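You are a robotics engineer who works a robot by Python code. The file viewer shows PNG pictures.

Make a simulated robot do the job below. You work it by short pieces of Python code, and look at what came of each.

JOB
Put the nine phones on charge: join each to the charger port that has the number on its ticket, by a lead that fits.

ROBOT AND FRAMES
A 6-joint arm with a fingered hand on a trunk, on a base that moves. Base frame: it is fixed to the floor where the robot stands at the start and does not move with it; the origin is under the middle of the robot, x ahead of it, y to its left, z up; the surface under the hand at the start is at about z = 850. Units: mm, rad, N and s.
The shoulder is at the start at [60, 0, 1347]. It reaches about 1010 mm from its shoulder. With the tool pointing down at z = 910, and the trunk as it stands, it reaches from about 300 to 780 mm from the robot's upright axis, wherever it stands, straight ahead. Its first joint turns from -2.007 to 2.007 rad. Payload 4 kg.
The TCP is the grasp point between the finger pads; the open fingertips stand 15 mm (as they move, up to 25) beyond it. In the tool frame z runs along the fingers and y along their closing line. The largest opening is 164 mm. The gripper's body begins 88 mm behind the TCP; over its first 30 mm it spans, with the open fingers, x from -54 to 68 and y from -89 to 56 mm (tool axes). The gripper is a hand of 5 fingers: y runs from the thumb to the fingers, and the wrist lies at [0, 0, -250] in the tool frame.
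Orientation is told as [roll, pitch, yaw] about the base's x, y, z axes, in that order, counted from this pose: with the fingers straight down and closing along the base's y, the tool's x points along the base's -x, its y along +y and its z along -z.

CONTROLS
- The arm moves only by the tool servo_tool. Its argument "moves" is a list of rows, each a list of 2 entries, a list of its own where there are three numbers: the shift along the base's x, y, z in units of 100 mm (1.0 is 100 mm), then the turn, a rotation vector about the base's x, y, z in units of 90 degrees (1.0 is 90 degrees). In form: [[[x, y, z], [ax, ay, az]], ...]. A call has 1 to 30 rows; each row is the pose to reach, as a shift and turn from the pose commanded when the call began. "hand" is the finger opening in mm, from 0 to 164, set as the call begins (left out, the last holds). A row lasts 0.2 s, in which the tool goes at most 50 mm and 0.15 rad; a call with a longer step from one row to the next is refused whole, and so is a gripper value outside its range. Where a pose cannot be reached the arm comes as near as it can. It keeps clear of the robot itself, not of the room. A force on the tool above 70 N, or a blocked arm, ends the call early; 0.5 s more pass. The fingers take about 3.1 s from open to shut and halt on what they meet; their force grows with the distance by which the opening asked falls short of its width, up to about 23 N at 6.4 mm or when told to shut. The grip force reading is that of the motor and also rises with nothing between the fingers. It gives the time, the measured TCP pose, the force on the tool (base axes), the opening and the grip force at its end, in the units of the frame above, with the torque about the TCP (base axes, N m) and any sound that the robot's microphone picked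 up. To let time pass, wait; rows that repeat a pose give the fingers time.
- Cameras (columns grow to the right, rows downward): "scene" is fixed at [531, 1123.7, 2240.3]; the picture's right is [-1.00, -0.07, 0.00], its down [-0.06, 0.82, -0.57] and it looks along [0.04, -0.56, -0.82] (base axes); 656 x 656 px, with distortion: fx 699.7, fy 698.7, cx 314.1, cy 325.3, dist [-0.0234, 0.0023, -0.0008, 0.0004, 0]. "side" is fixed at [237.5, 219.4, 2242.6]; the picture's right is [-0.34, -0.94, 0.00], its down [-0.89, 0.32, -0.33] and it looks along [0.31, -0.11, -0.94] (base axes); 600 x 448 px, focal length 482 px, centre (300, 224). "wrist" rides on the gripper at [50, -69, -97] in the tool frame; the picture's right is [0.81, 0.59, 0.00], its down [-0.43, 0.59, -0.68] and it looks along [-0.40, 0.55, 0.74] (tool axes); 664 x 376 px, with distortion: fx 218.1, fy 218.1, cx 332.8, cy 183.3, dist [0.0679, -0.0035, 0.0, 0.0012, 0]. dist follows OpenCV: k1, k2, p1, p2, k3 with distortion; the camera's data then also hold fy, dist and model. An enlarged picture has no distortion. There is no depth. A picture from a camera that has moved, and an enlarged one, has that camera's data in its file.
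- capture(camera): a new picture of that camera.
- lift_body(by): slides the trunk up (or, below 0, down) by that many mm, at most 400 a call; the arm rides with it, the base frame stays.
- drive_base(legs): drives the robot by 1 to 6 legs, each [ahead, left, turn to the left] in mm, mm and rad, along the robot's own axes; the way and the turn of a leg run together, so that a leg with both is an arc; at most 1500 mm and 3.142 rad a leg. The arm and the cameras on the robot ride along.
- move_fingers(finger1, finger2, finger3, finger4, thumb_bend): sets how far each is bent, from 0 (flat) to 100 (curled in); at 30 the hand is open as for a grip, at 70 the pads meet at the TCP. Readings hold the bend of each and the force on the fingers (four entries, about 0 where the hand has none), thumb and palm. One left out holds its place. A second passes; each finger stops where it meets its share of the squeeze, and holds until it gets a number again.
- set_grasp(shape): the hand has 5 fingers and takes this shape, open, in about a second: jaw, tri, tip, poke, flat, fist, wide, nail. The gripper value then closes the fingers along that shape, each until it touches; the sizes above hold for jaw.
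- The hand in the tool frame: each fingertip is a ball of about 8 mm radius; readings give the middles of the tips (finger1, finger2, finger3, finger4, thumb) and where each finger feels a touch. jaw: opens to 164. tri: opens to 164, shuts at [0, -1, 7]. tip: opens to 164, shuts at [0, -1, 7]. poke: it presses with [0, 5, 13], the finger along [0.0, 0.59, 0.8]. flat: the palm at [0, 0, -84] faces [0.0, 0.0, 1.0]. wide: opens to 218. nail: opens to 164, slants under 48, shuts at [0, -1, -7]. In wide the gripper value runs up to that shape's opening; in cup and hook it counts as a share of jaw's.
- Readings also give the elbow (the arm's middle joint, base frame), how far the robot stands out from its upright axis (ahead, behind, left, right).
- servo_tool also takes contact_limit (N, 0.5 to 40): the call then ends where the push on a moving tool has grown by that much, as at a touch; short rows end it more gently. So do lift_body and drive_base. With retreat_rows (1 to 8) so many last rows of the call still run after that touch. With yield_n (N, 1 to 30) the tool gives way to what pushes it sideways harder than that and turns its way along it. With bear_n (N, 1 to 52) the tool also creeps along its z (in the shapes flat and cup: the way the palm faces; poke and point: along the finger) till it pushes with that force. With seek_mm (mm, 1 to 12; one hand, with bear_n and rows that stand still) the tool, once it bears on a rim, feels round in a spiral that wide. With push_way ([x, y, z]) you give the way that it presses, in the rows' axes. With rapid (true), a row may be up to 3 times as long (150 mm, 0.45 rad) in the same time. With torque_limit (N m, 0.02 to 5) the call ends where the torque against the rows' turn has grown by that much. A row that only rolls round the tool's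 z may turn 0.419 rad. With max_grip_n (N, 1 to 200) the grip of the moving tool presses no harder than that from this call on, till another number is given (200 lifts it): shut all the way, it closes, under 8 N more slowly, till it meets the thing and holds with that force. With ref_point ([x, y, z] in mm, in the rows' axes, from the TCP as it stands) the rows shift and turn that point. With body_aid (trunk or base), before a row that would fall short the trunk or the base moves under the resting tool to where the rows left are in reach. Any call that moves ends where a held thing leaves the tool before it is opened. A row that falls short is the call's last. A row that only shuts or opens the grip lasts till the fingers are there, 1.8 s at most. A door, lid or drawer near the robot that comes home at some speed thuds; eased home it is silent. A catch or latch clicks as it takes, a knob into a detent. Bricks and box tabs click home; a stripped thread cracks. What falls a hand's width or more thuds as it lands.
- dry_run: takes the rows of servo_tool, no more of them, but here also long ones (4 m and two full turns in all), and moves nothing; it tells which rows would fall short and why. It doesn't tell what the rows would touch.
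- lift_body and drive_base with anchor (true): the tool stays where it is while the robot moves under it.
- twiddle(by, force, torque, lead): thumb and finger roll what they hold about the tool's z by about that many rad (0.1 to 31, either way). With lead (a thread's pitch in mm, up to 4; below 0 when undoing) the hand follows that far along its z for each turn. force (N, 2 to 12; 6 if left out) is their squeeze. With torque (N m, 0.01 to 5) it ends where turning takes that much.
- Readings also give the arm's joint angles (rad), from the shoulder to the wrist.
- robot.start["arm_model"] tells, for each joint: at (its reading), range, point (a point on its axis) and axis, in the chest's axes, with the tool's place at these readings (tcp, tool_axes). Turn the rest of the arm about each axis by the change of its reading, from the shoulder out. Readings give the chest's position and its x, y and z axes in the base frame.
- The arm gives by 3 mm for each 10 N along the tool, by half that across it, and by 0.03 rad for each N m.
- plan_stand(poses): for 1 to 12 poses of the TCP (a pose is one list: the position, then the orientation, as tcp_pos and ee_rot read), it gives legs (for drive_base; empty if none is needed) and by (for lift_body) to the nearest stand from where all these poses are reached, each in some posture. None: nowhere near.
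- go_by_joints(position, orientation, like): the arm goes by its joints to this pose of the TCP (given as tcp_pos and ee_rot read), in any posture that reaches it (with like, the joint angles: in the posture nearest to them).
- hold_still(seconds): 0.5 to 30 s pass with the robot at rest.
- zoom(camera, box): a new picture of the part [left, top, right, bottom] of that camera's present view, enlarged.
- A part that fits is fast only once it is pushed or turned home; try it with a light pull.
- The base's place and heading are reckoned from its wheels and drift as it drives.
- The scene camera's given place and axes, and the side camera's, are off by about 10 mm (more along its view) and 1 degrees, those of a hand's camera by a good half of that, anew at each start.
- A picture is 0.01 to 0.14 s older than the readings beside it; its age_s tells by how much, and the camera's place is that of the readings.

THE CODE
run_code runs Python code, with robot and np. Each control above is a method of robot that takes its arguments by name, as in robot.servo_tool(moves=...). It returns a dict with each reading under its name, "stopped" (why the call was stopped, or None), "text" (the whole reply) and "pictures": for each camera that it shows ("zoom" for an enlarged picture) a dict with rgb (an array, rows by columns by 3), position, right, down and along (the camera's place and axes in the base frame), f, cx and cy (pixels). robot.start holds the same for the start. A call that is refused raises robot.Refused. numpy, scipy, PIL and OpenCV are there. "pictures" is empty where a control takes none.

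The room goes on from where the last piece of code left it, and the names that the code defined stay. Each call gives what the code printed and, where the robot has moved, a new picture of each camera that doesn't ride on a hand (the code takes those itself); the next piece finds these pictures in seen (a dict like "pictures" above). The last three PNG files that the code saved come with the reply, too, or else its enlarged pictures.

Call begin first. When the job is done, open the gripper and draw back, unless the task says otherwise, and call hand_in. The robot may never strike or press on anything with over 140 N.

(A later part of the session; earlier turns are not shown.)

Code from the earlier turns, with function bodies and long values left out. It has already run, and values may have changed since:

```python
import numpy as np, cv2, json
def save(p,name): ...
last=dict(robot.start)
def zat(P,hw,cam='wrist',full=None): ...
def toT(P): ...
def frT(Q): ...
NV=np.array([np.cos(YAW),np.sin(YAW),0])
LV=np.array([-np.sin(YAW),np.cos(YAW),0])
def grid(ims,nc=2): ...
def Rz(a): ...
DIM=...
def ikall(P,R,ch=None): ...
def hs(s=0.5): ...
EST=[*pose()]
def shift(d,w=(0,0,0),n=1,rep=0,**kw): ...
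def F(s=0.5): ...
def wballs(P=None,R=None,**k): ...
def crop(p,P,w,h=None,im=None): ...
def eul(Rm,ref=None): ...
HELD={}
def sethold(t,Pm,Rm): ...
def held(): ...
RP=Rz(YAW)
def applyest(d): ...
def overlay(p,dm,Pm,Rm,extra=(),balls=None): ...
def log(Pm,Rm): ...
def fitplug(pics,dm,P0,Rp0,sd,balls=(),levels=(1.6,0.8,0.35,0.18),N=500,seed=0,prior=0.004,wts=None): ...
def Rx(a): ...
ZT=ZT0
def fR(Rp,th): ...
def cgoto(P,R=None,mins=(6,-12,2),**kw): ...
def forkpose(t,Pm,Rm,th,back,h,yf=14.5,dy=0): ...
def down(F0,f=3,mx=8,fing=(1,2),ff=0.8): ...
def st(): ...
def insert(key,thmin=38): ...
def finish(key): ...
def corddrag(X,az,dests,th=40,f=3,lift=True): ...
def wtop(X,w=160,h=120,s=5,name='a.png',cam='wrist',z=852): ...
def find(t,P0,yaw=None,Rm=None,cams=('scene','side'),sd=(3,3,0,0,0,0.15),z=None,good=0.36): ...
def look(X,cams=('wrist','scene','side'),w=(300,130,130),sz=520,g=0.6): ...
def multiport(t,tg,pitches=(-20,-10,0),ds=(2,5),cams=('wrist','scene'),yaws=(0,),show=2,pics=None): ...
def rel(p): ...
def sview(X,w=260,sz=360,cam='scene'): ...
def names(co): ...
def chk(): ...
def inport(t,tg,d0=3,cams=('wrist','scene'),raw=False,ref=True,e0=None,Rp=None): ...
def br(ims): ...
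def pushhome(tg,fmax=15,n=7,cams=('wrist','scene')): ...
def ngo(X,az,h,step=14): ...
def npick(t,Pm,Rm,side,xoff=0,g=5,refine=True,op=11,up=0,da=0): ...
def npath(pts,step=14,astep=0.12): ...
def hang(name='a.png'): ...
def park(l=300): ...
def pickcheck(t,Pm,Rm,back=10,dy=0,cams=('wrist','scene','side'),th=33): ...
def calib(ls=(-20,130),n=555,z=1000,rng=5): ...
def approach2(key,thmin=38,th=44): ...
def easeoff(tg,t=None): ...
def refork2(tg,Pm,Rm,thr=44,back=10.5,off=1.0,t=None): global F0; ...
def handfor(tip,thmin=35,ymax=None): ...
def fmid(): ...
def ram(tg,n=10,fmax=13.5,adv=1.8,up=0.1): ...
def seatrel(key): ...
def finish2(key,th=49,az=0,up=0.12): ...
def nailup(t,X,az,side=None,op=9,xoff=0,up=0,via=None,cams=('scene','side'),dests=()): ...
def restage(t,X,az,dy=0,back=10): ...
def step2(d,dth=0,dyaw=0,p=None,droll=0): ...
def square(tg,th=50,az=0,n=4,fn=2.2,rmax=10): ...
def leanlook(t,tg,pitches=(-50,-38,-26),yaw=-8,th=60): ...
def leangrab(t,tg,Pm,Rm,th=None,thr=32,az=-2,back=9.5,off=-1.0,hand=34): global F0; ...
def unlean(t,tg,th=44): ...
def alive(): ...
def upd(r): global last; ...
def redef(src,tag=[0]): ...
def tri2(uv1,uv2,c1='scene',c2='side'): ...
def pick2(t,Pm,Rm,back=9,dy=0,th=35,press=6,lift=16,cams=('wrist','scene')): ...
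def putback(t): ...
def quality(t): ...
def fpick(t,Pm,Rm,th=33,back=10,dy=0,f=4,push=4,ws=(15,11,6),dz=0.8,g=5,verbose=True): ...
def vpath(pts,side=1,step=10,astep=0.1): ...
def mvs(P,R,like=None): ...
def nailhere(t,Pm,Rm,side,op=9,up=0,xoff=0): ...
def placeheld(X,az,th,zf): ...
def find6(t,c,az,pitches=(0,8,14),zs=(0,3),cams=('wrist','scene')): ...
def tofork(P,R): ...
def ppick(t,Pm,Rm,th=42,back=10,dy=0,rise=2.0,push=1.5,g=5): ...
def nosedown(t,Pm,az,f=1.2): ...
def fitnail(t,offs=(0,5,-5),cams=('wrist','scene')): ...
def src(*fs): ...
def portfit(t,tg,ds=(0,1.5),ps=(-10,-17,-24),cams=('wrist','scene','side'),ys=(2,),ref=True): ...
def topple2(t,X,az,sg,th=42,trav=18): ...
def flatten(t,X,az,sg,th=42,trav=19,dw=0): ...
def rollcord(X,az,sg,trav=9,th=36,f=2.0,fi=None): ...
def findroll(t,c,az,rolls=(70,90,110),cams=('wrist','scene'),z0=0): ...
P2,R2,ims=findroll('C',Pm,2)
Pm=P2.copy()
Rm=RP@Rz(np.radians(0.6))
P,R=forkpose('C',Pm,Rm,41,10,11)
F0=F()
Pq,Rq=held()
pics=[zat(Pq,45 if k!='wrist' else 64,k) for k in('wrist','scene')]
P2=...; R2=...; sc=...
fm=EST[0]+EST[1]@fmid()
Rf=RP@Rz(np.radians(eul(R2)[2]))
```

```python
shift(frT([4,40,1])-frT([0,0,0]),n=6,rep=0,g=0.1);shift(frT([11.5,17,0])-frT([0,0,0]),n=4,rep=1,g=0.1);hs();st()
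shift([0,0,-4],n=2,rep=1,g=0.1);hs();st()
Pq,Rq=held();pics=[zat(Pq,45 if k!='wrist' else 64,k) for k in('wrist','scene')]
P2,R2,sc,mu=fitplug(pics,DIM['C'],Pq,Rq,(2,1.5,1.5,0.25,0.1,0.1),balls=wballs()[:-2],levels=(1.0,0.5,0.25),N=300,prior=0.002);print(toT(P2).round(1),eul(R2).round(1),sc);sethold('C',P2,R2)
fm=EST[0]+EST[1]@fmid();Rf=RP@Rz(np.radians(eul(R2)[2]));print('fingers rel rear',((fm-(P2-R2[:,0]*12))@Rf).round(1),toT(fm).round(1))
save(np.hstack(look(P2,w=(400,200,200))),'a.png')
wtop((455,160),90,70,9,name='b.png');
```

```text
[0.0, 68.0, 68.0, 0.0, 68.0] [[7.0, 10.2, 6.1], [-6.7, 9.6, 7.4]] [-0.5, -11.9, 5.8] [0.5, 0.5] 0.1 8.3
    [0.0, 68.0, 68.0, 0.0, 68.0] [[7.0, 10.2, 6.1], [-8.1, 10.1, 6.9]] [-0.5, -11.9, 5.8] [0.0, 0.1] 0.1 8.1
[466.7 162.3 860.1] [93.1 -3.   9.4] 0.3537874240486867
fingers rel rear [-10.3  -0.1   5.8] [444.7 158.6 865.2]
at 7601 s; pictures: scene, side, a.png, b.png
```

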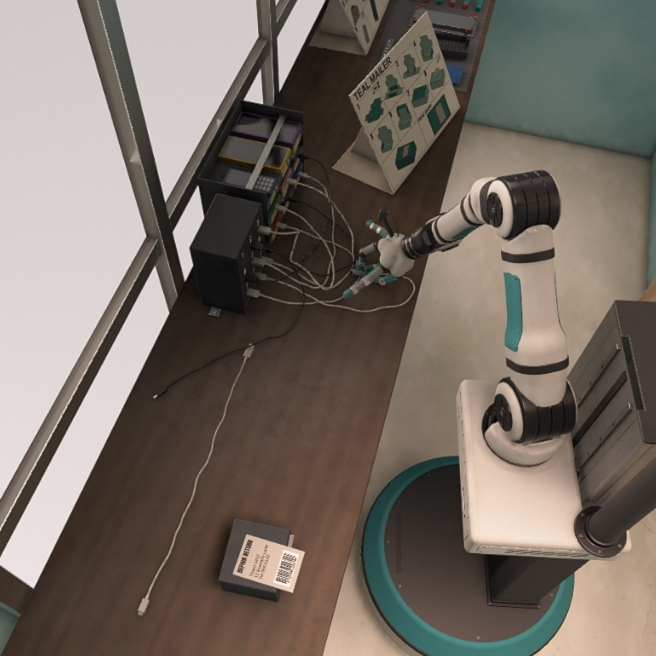

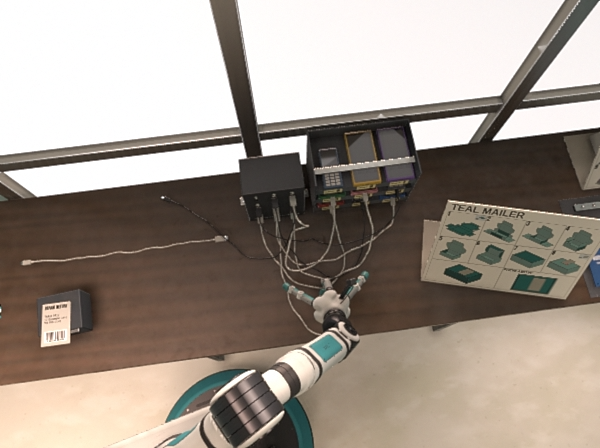

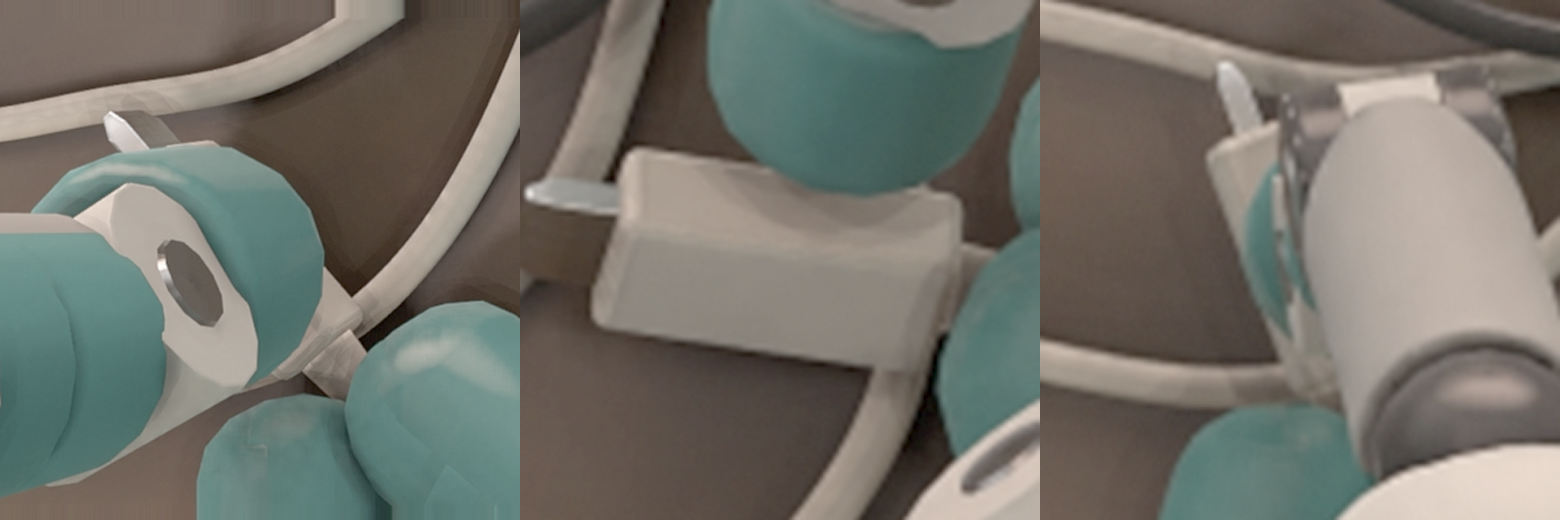

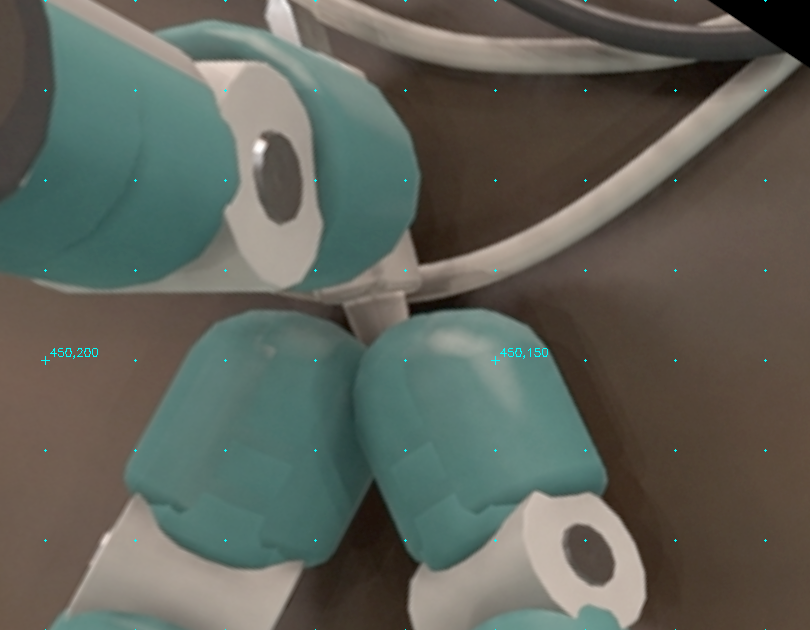

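```python
HELD.clear();shift([0,0,6],n=2,rep=1,hand=19);hs()
Rm=RP@Rz(np.radians(10));P,R=forkpose('C',P2,Rm,34,14,28);cgoto(P,R,step=8);hs()
P2,R2,ims=findroll('C',P2,10,rolls=(75,90,105),z0=3.5);save(np.hstack(ims),'a.png')
save(np.hstack(look(P2,w=(400,200,200))),'b.png')
```

```text
findroll [467.6 162.5 860.1] [89.5 -4.4 10.9] [0.46, 0.46, 0.46]
at 7604 s; pictures: scene, side, a.png, b.png
```

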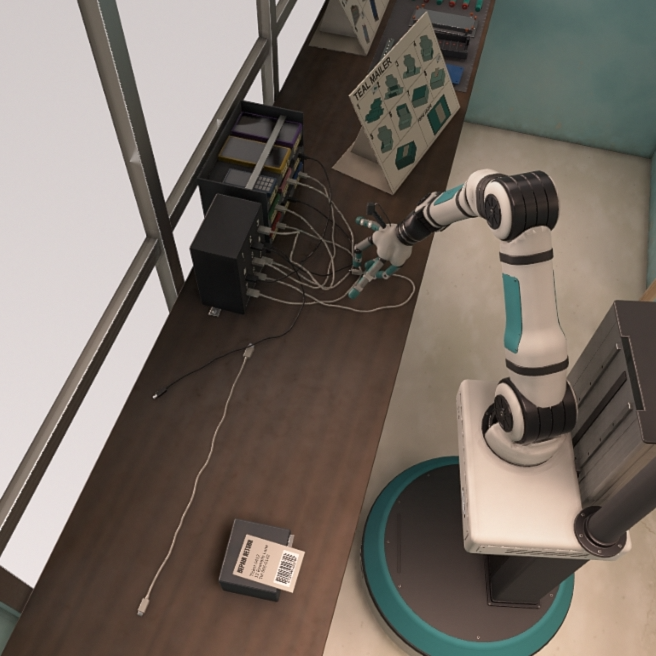

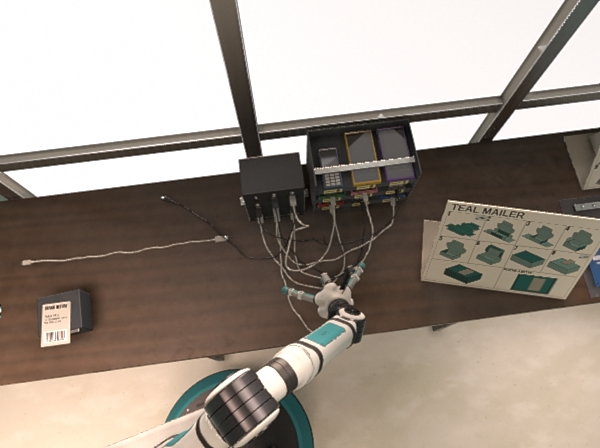

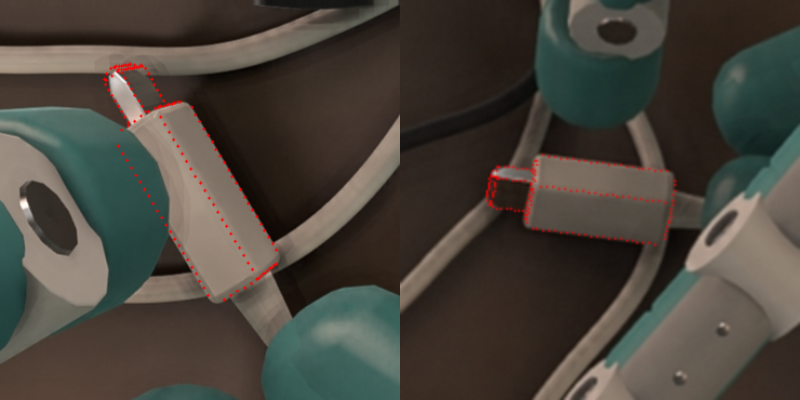

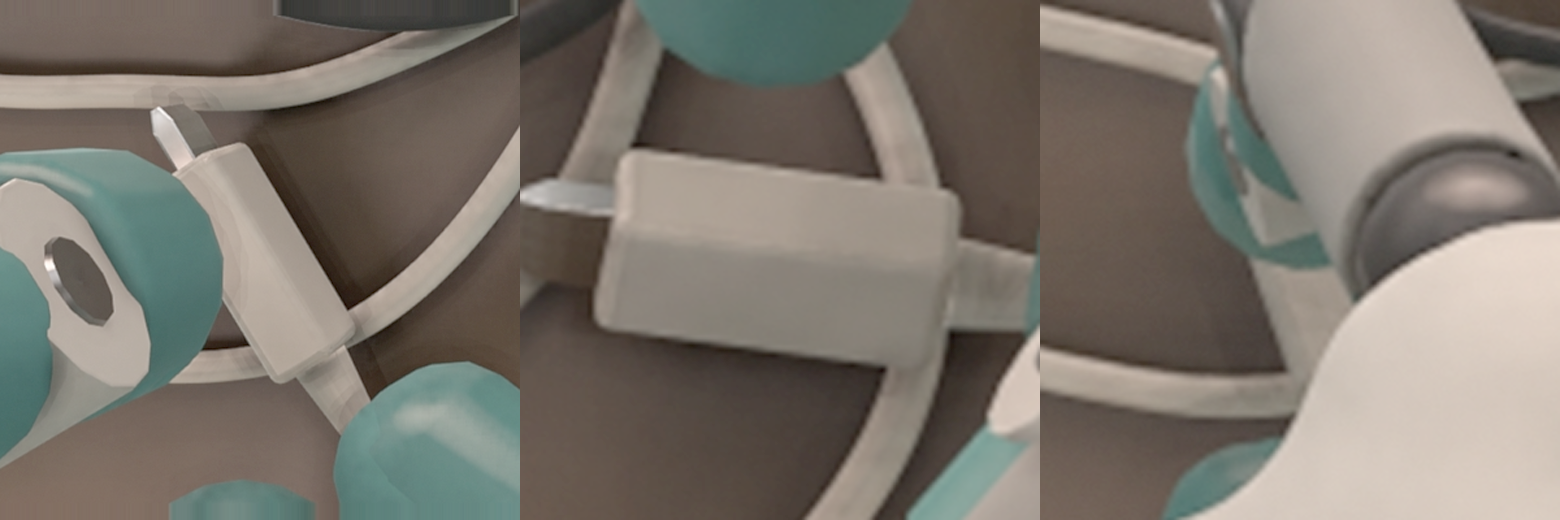

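```python
Pm=P2.copy();Rm=RP@Rz(np.radians(11))
P,R=forkpose('C',Pm,Rm,34,13,11);cgoto(P,R,step=6,g=0.2);F0=F();log(Pm,Rm)
down(F0,f=1.0,mx=5,ff=0.3);log(Pm,Rm)
shift([0,0,-0.5],rep=1,hand=15,g=0.1,max_grip_n=3);hs();log(Pm,Rm);print(last['finger forces'],last['grip_width'],last['finger_force'])
shift([0,0,-0.5],rep=1,hand=11.5,g=0.1,max_grip_n=3);hs();log(Pm,Rm);print(last['finger forces'],last['grip_width'],last['finger_force'])
save(np.hstack(look(Pm,w=(400,200,200))),'b.png')
```

```text
b [66.0, 65.0, 65.0] f [0.0, 0.1, 0.1] tips [[-25.3, -10.3, 1.5], [-24.3, 9.4, 0.3], [1.1, -0.7, 19.0]] touch [None, None, None] F [0.2 0.1 0.2]
b [66.0, 66.0, 65.0] f [1.2, 1.5, 0.0] tips [[-25.6, -10.4, -0.8], [-24.3, 9.8, -0.5], [0.9, -0.8, 16.7]] touch [[-28.3, -9.9, -7.9], [-25.6, 8.1, -8.7], None] F [-0.2  0.8  2.6]
b [66.0, 67.0, 66.0] f [0.5, 0.3, 0.2] tips [[-23.3, -9.1, -1.1], [-23.8, 8.8, -0.8], [-1.1, -0.6, 14.4]] touch [[-24.9, -8.3, -9.5], None, None] F [-0.1 -0.2  0.7]
[0.0, 0.5, 0.3, 0.0, 0.2, 0.0] 16.1 0.1
b [67.0, 67.0, 67.0] f [0.5, 0.6, 0.0] tips [[-23.0, -8.8, -1.0], [-21.6, 8.9, -1.1], [-1.6, 1.0, 12.7]] touch [[-18.8, -4.1, -10.1], [-18.8, 4.9, -9.9], None] F [0.3 0.2 1.1]
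[0.0, 0.5, 0.6, 0.0, 0.0, 0.0] 11.9 0.0
at 7613 s; pictures: scene, side, b.png
```

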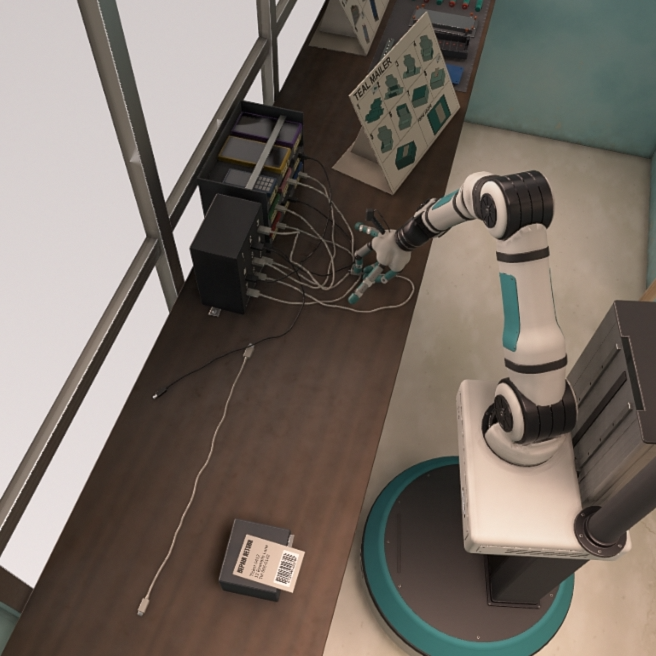

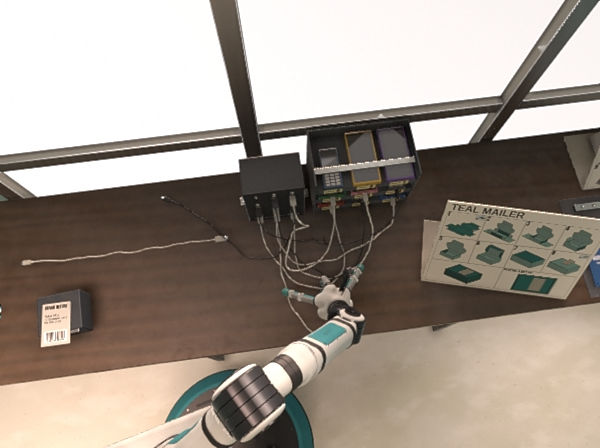

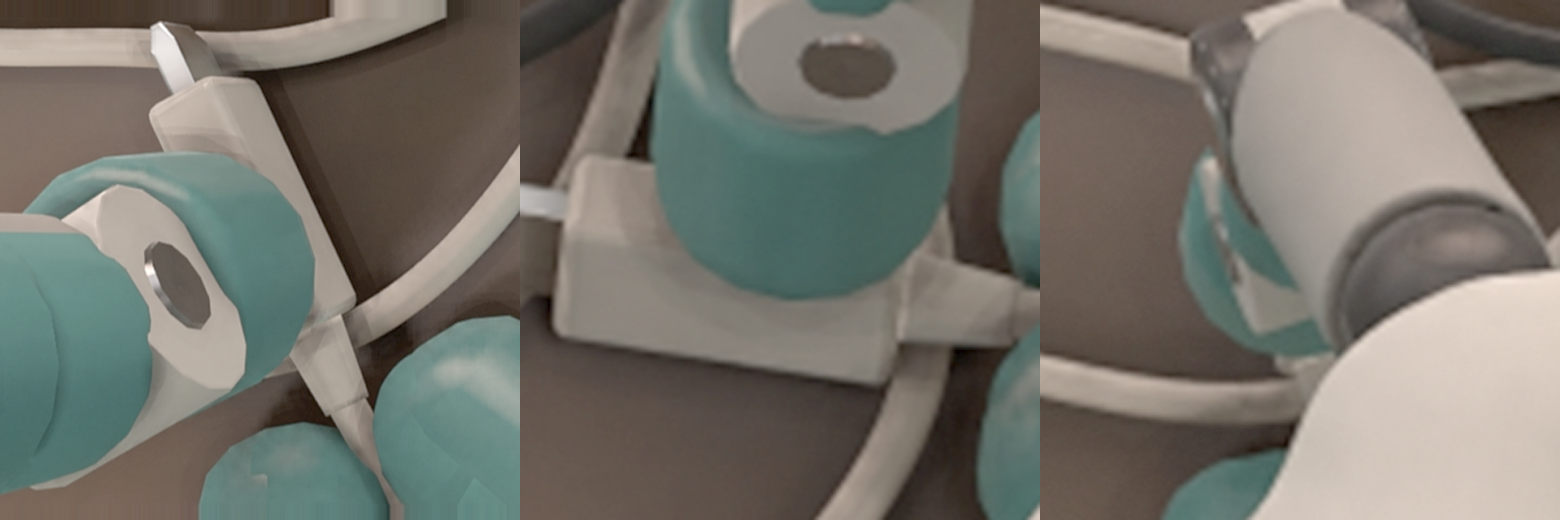

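```python
shift([0,0,1],rep=1,hand=22,max_grip_n=5);hs();shift([0,0,22],n=3,rep=1);hs()
P2,R2,ims=findroll('C',Pm+Rm[:,0]*3.5,10,rolls=(80,95),z0=0);save(np.hstack(ims),'a.png')
r=upd(robot.move_fingers(finger2=60,finger3=60,thumb_bend=69));st();print(last['fingertips'])
wtop((460,160),100,90,8,name='b.png');
```

```text
findroll [469.4 161.1 856.7] [104.3  -2.4   7.5] [0.52, 0.51]
    [0.0, 62.0, 62.0, 0.0, 68.0] [[14.3, 19.7, 5.9], [-14.6, 18.3, 7.2]] [0.5, -11.0, 6.0] [0.0, 0.1] 0.0 101.8
[[112.9, -36.4, -10.8], [14.3, 19.7, 5.9], [-14.6, 18.3, 7.2], [-112.8, -37.1, -11.3], [0.5, -11.0, 6.0]]
at 7617 s; pictures: scene, side, a.png, b.png
```

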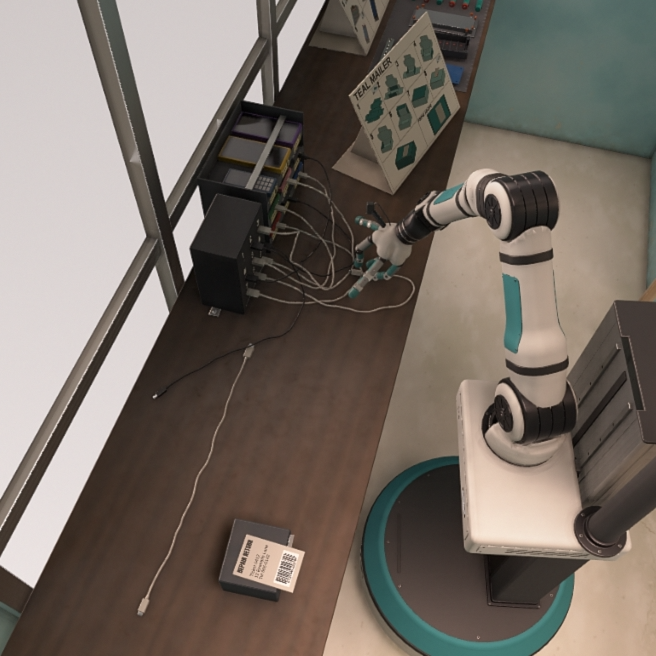

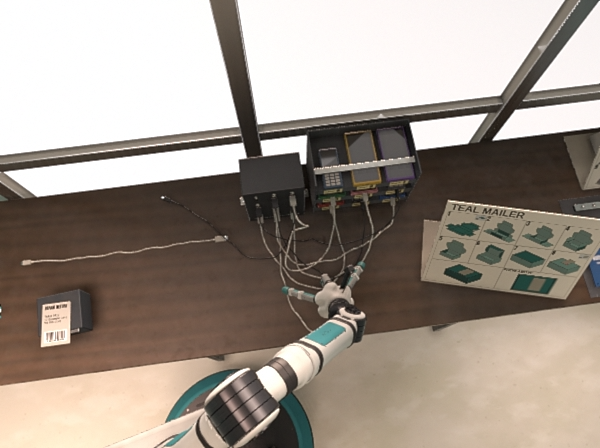

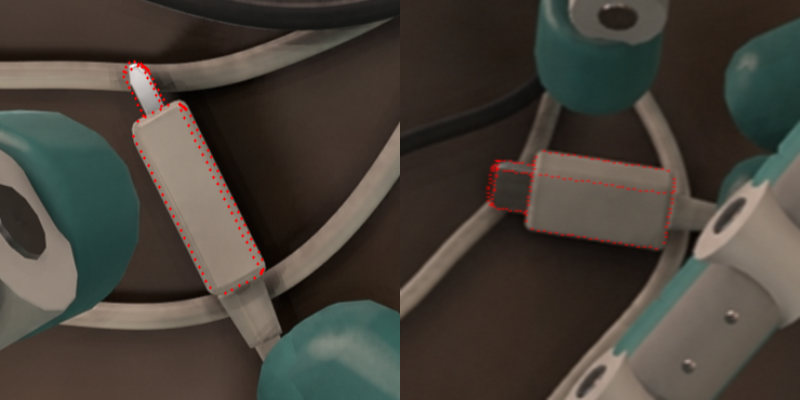

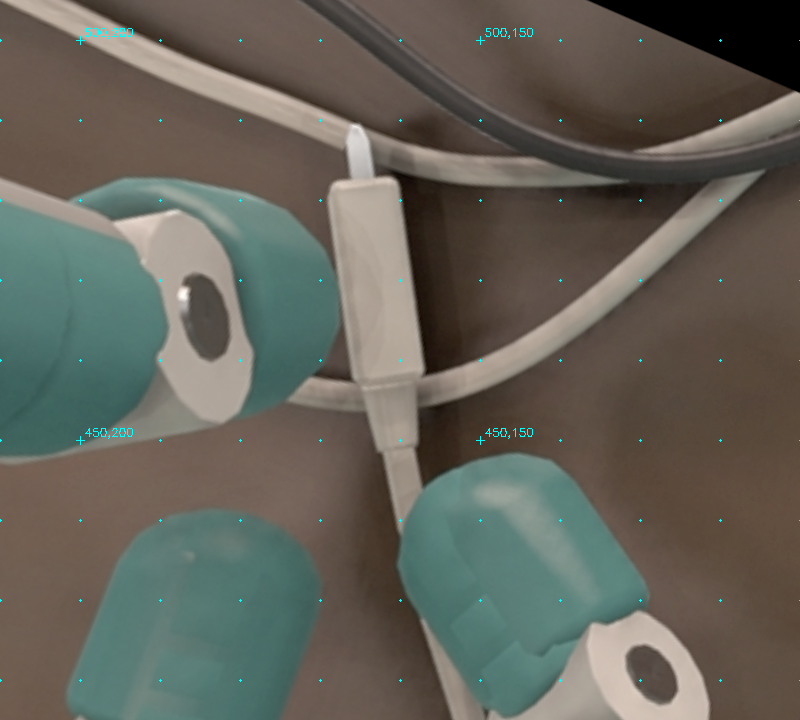

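```python
def thumbpose(C,az,th):
    R=fR(RP@Rz(np.radians(az)),th);return C-R@np.array(last['fingertips'][4],float),R
def wtip(i): return EST[0]+EST[1]@np.array(last['fingertips'][i],float)
ax=RP@Rz(np.radians(8));C0=P2-ax[:,0]*5.5-ax[:,1]*12;C0[2]=ZT+18.3
P,R=thumbpose(C0+[0,0,14],4,14.5);print(np.round(ikall(P,R)[0],2),np.round(last['joint angles'],2))
cgoto(P,R,step=6,astep=0.05);hs();applyest if False else None
print([toT(wtip(i)).round(1) for i in(1,2,4)])
ims=look(P2,w=(400,200,200),sz=400)
P,R=thumbpose(C0,4,14.5);cgoto(P,R,step=4,g=0.1);hs();print(last['finger forces'],[toT(wtip(i)).round(1) for i in(1,2,4)])
ims+=look(P2,w=(400,200,200),sz=400)
save(grid(ims,3),'b.png')
```

```text
[ 1.12  0.61  0.    1.79 -2.79 -0.63 -1.24] [ 1.26  0.59  0.    1.91 -2.15 -0.68 -2.03]
[array([434.1, 129.8, 872.4]), array([431.6, 164.2, 873.3]), array([464.5, 148.8, 881.9])]
[0.0, 0.0, 0.3, 0.0, 0.1, 0.0] [array([435.2, 128.9, 860. ]), array([433.7, 163. , 861. ]), array([465.7, 148.5, 868.4])]
at 7622 s; pictures: scene, side, b.png
```

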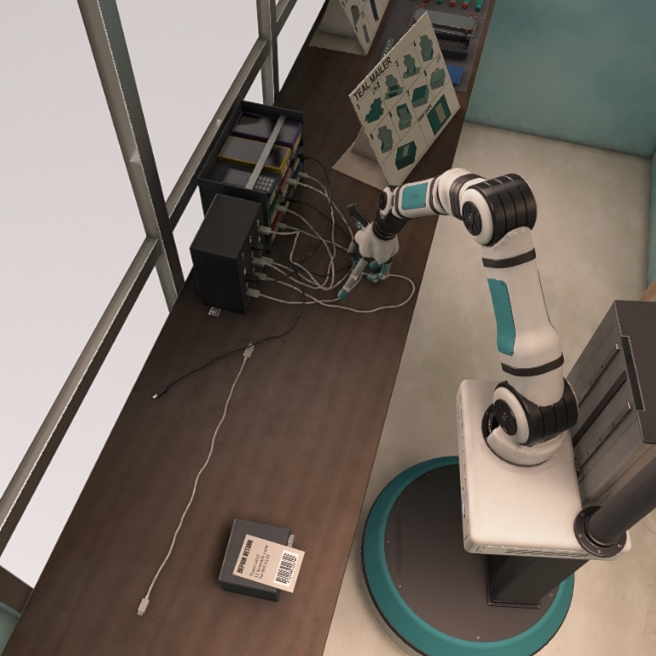

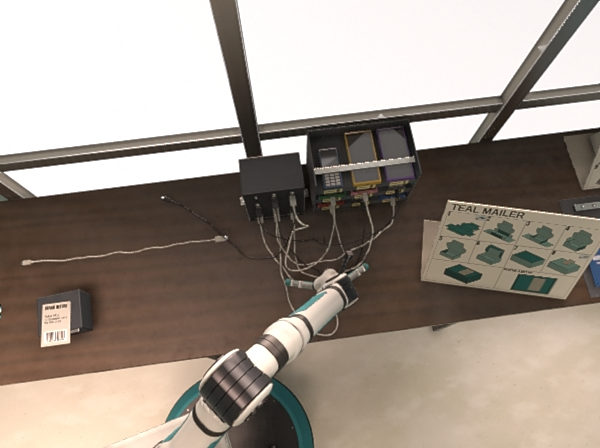

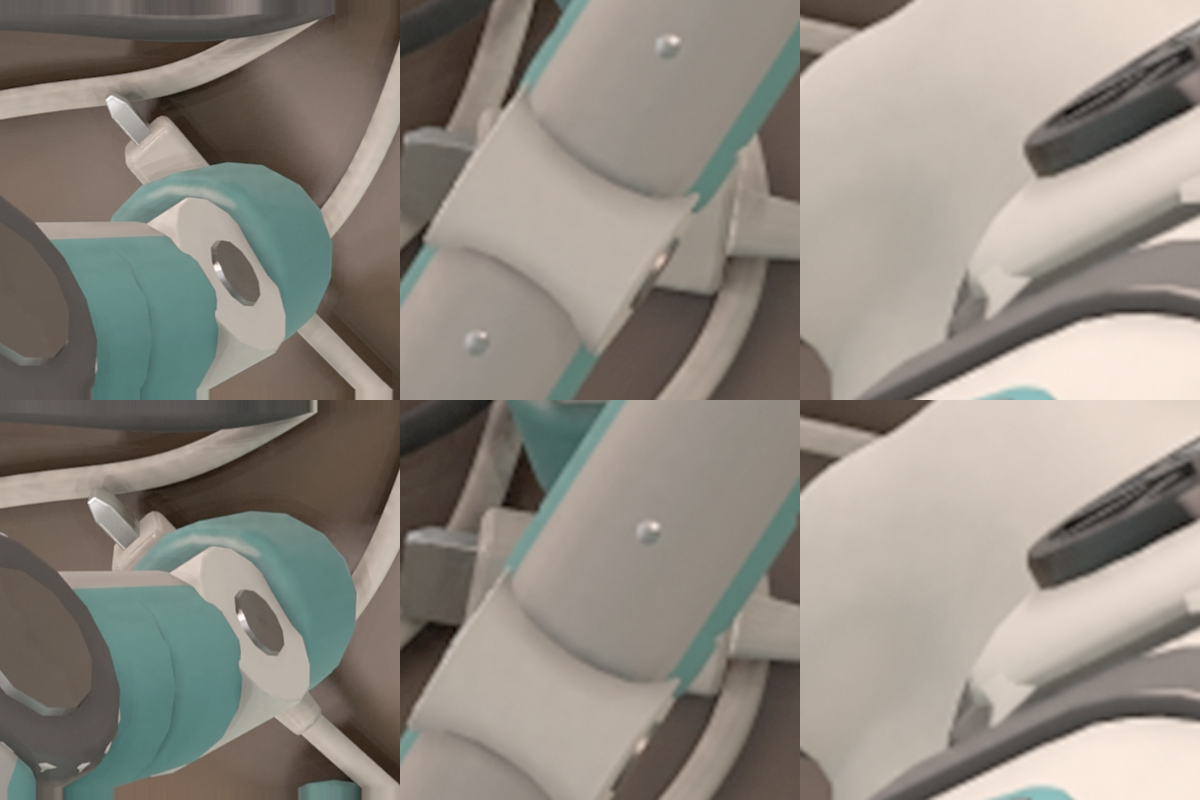

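```python
ims=[]
for k,d in enumerate((7,6,5,3)):
    shift(LV*d-NV*0.1*d,n=3,rep=1,g=0.1);hs();print(last['finger forces'],toT(wtip(4)).round(1),last['touch'][4])
    ims+=look(frT([471,167,856]),cams=('wrist','scene'),w=(420,220),sz=400)
save(grid(ims,4),'b.png')
```

```text
[0.0, 0.0, 0.4, 0.0, 0.2, 0.0] [465.1 155.4 868.4] None
Traceback (most recent call last):
  File "code589", line 3, in <module>
    shift(LV*d-NV*0.1*d,n=3,rep=1,g=0.1);hs();print(last['finger forces'],toT(wtip(4)).round(1),last['touch'][4])
                                                                                                ~~~~^^^^^^^^^
KeyError: 'touch'
at 7625 s; pictures: scene, side, 13870_zoom.png, 13872_zoom.png
```

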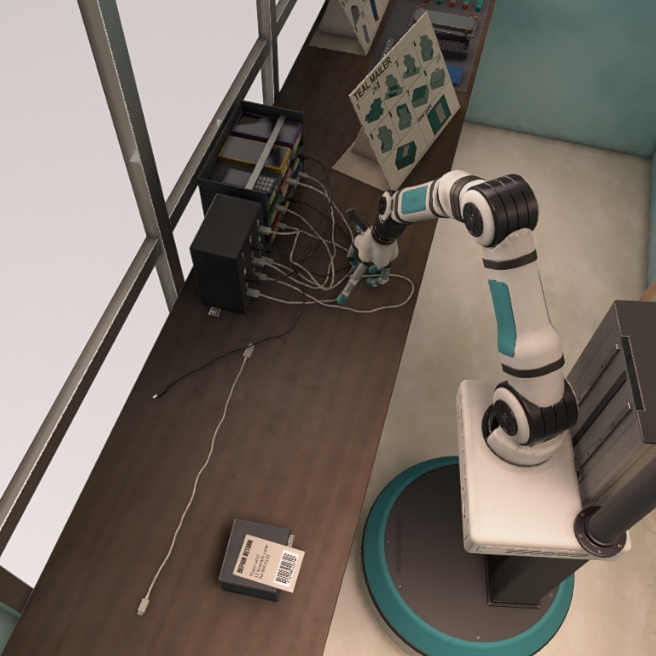

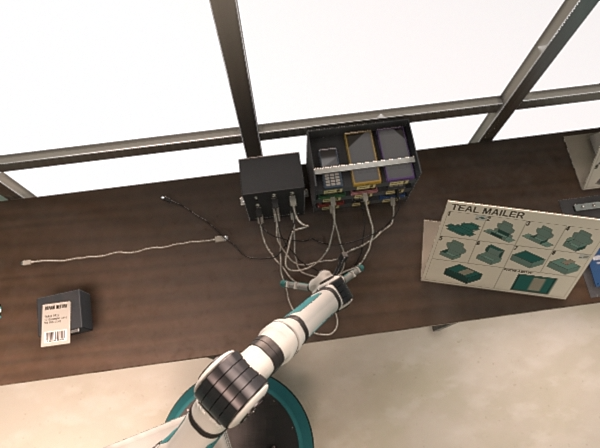

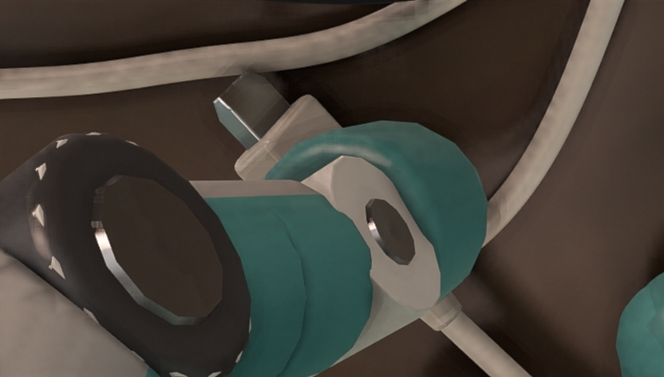

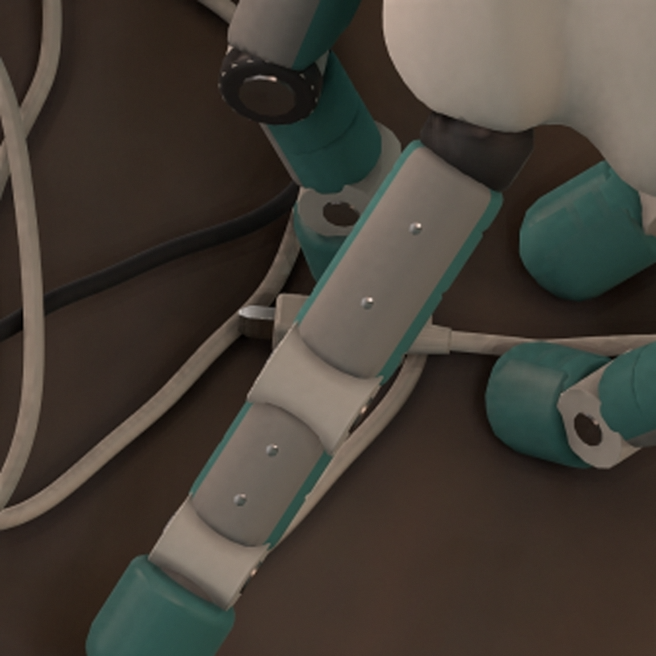

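```python
ims=look(frT([471,170,856]),cams=('wrist','scene'),w=(420,220),sz=400);print(last['finger forces'],toT(wtip(4)).round(1))
for k,d in enumerate((4,4)):
    shift(LV*d-NV*0.2*d,n=3,rep=1,g=0.1);hs();print(last['finger forces'],toT(wtip(4)).round(1))
    ims+=look(frT([471,170,856]),cams=('wrist','scene'),w=(420,220),sz=400)
save(grid(ims,2),'b.png')
```

```text
[0.1, 0.0, 0.0, 0.0, 0.2, 0.0] [464.5 161.4 868.5]
[0.1, 0.1, 0.0, 0.1, 0.2, 0.0] [463.7 165.4 868.4]
[0.0, 0.0, 0.0, 0.0, 0.1, 0.0] [462.7 169.4 868.3]
at 7630 s; pictures: scene, side, b.png
```

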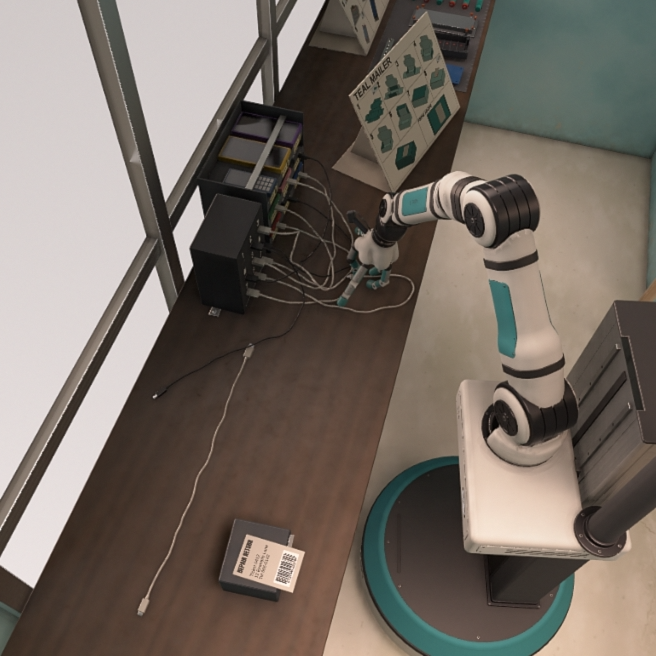

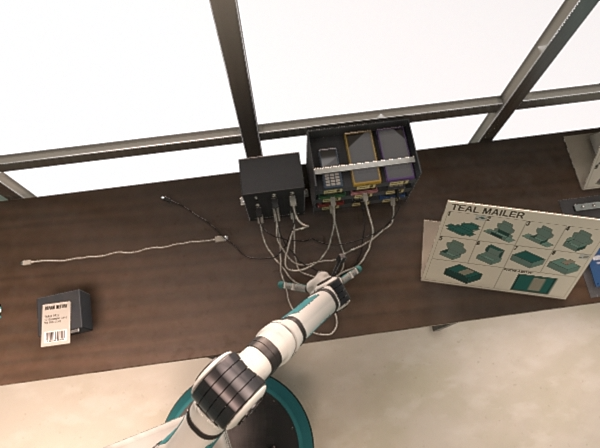

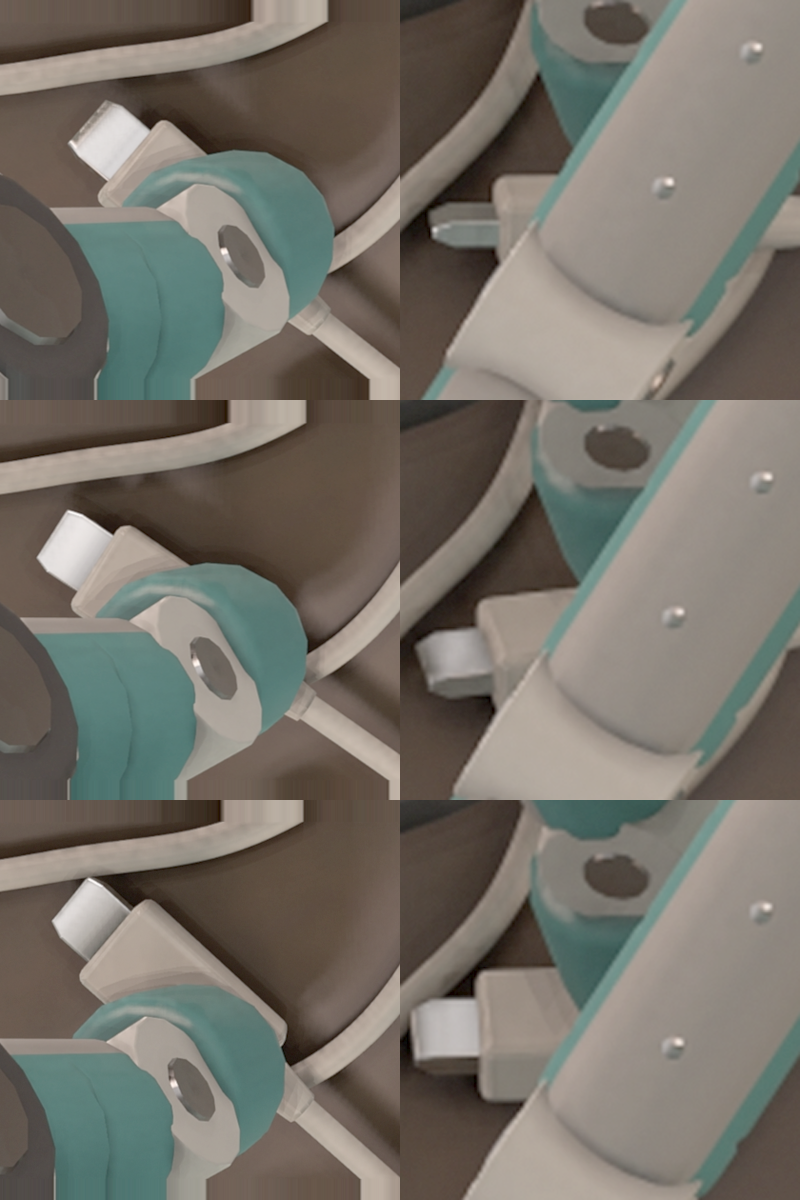

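```python
P2,R2,ims=find6('C',frT([469,169,855.5]),18,pitches=(-4,4),zs=(0,1.5))
save(np.hstack(ims),'a.png');wtop((450,165),90,90,8,name='b.png');st();print([toT(wtip(i)).round(1) for i in(1,2,4)])
```

```text
find6 [471.  172.3 854.6] [11.4  5.1 18.7] 0.54 [0.54, 0.54, 0.53, 0.53] neck end z 6.4
    [0.0, 60.0, 60.0, 0.0, 68.0] [[17.8, 23.2, 6.3], [-17.0, 22.8, 6.1]] [0.4, -9.7, 6.2] [0.0, 0.0] 0.1 101.9
[array([432.2, 149.9, 859.9]), array([430.1, 184.6, 860.2]), array([462.7, 169.4, 868.3])]
at 7630 s; pictures: a.png, b.png
```

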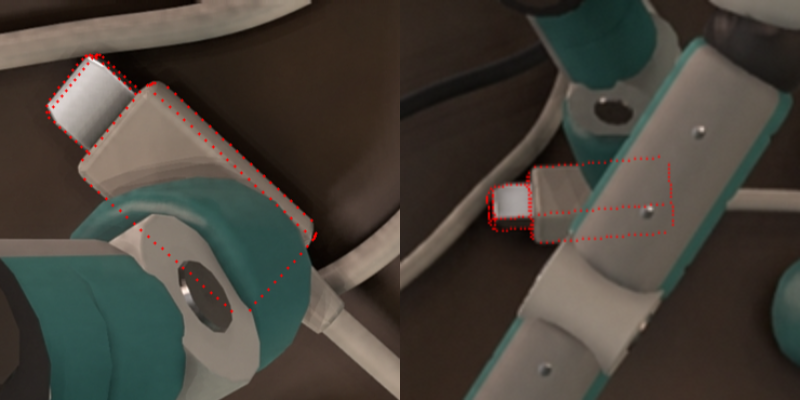

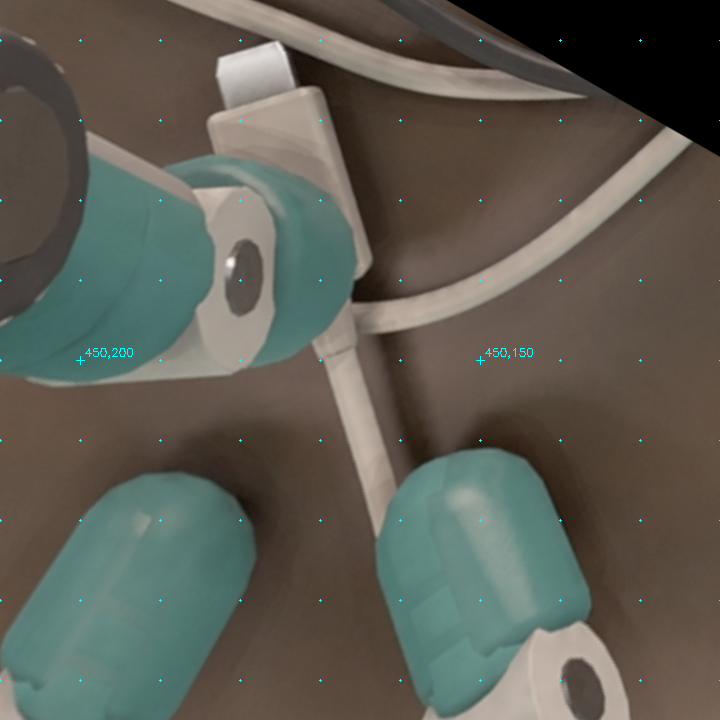

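```python
def thfor(zt,zf):
    d=np.array(last['fingertips'][4],float)-fmid();from scipy.optimize import brentq
    return brentq(lambda th:(fR(RP,th)@d)[2]-(zt-zf),5,60)
azp=18.5;ax=RP@Rz(np.radians(azp));Ct=P2-ax[:,0]*4+ax[:,1]*0.5;Ct[2]=868.3
P,R=thumbpose(Ct,azp,thfor(868.3,860.8));cgoto(P,R,step=2,astep=0.04,g=0.1);hs();print(last['finger forces'],[toT(wtip(i)).round(1) for i in(1,2,4)])
Ct[2]=867.2
r=upd(robot.move_fingers(finger2=64,finger3=64));hs()
th=thfor(Ct[2],859.4);P,R=thumbpose(Ct,azp,th);cgoto(P,R,step=2,astep=0.03,g=0.1);hs();print(th,last['finger forces'],[toT(wtip(i)).round(1) for i in(1,2,4)]);st()
P3,R3,ims=find6('C',P2,18,pitches=(4,),zs=(0,))
save(np.hstack(ims),'a.png');wtop((455,168),80,80,8,name='b.png');
```

```text
[0.1, 0.0, 0.0, 0.1, 0.5, 0.0] [array([442.2, 144.8, 860.5]), array([431.4, 177.9, 860.8]), array([466.9, 173.1, 867.8])]
17.938909753122275 [0.1, 1.3, 0.9, 0.0, 0.1, 0.0] [array([446.8, 150.8, 860.7]), array([440.1, 173.5, 860.4]), array([466.9, 171.4, 867.3])]
    [0.0, 64.0, 64.0, 0.0, 69.0] [[12.0, 16.5, 5.1], [-11.7, 15.7, 5.6]] [-1.1, -10.0, 6.6] [1.3, 0.9] 0.6 101.8
find6 [473.4 174.4 853.9] [ 3.5  3.7 24. ] 0.51 [0.5] neck end z 5.2
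at 7636 s; pictures: scene, side, a.png, b.png
```

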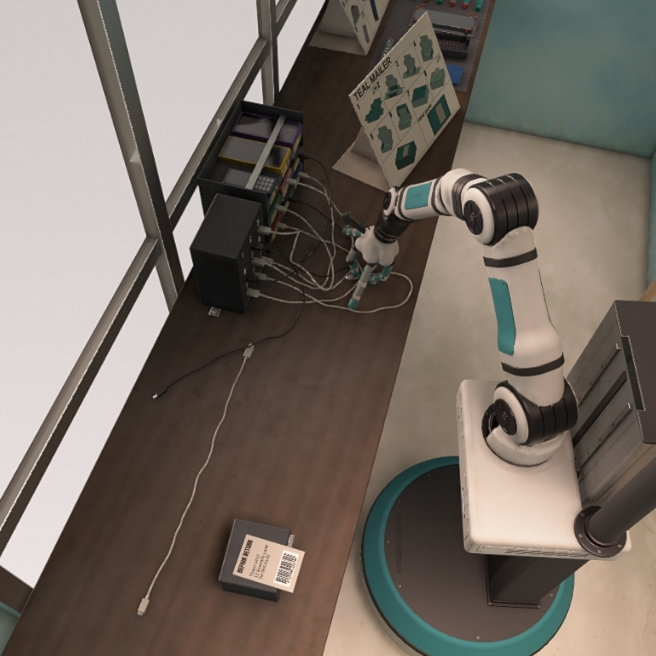

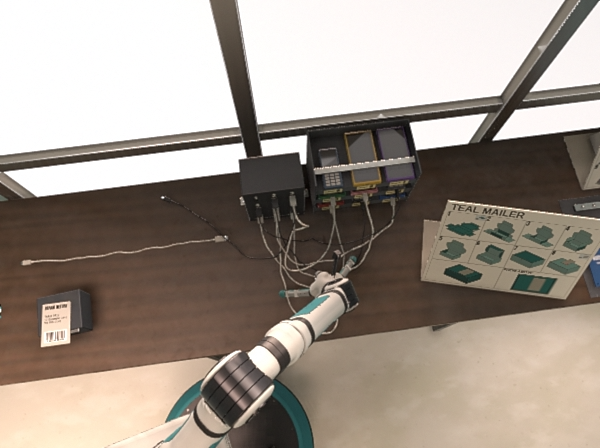

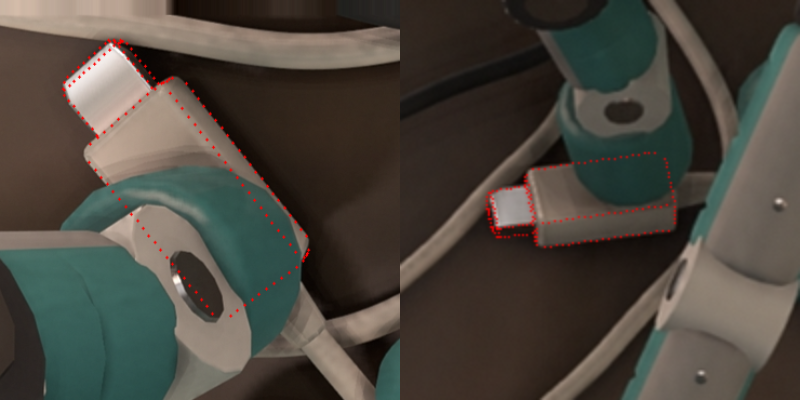

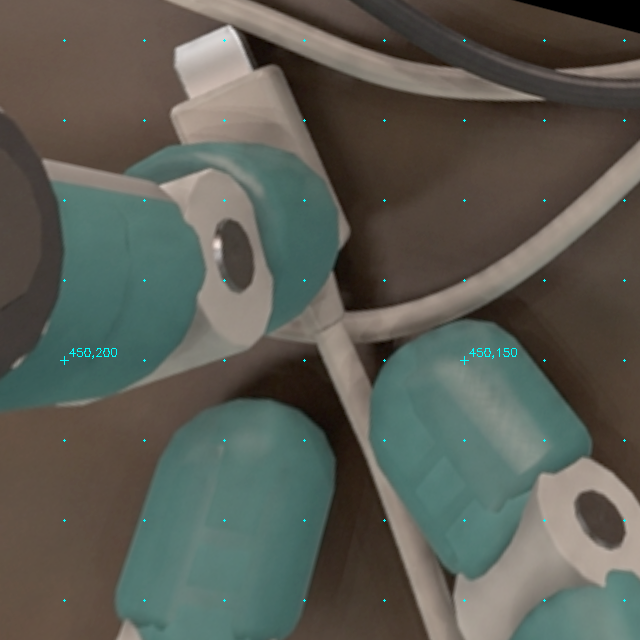

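```python
azp=23;ax=RP@Rz(np.radians(azp));Ct=P3-ax[:,0]*5.5;Ct[2]=867.7;ims=[]
for b in (65.5,66.8):
    r=upd(robot.move_fingers(finger2=b,finger3=b));hs()
    th=thfor(Ct[2],860.0);P,R=thumbpose(Ct,azp,th);cgoto(P,R,step=2,astep=0.03,g=0.1);hs();print(round(th,1),last['finger forces'],[toT(wtip(i)).round(1) for i in(1,2,4)]);st()
    ims.append(wtop((462,170),70,70,8,name=None))
P3,R3,i2=find6('C',P3,23,pitches=(4,),zs=(0,))
save(np.hstack(i2),'a.png');save(np.hstack(ims),'b.png')
```

```text
19.3 [0.0, 0.0, 0.1, 0.1, 0.1, 0.0] [array([452.4, 152.2, 860.4]), array([444.3, 173.3, 860.3]), array([468.3, 172. , 868.2])]
    [0.0, 65.0, 65.0, 0.0, 69.0] [[11.2, 13.7, 6.0], [-11.4, 13.0, 6.3]] [-0.8, -10.0, 6.0] [0.0, 0.1] 0.1 101.8
17.9 [0.0, 0.1, 0.0, 0.0, 0.2, 0.0] [array([452.4, 153.7, 860.4]), array([444.6, 171.1, 860.7]), array([468.4, 172.3, 867.6])]
    [0.0, 66.0, 66.0, 0.0, 69.0] [[10.0, 13.2, 6.1], [-9.0, 13.4, 5.8]] [-0.8, -10.0, 6.0] [0.1, 0.0] 0.0 101.8
find6 [475.9 175.  853. ] [ 1.4  2.  23.4] 0.53 [0.54] neck end z 3.7
at 7642 s; pictures: scene, side, a.png, b.png
```

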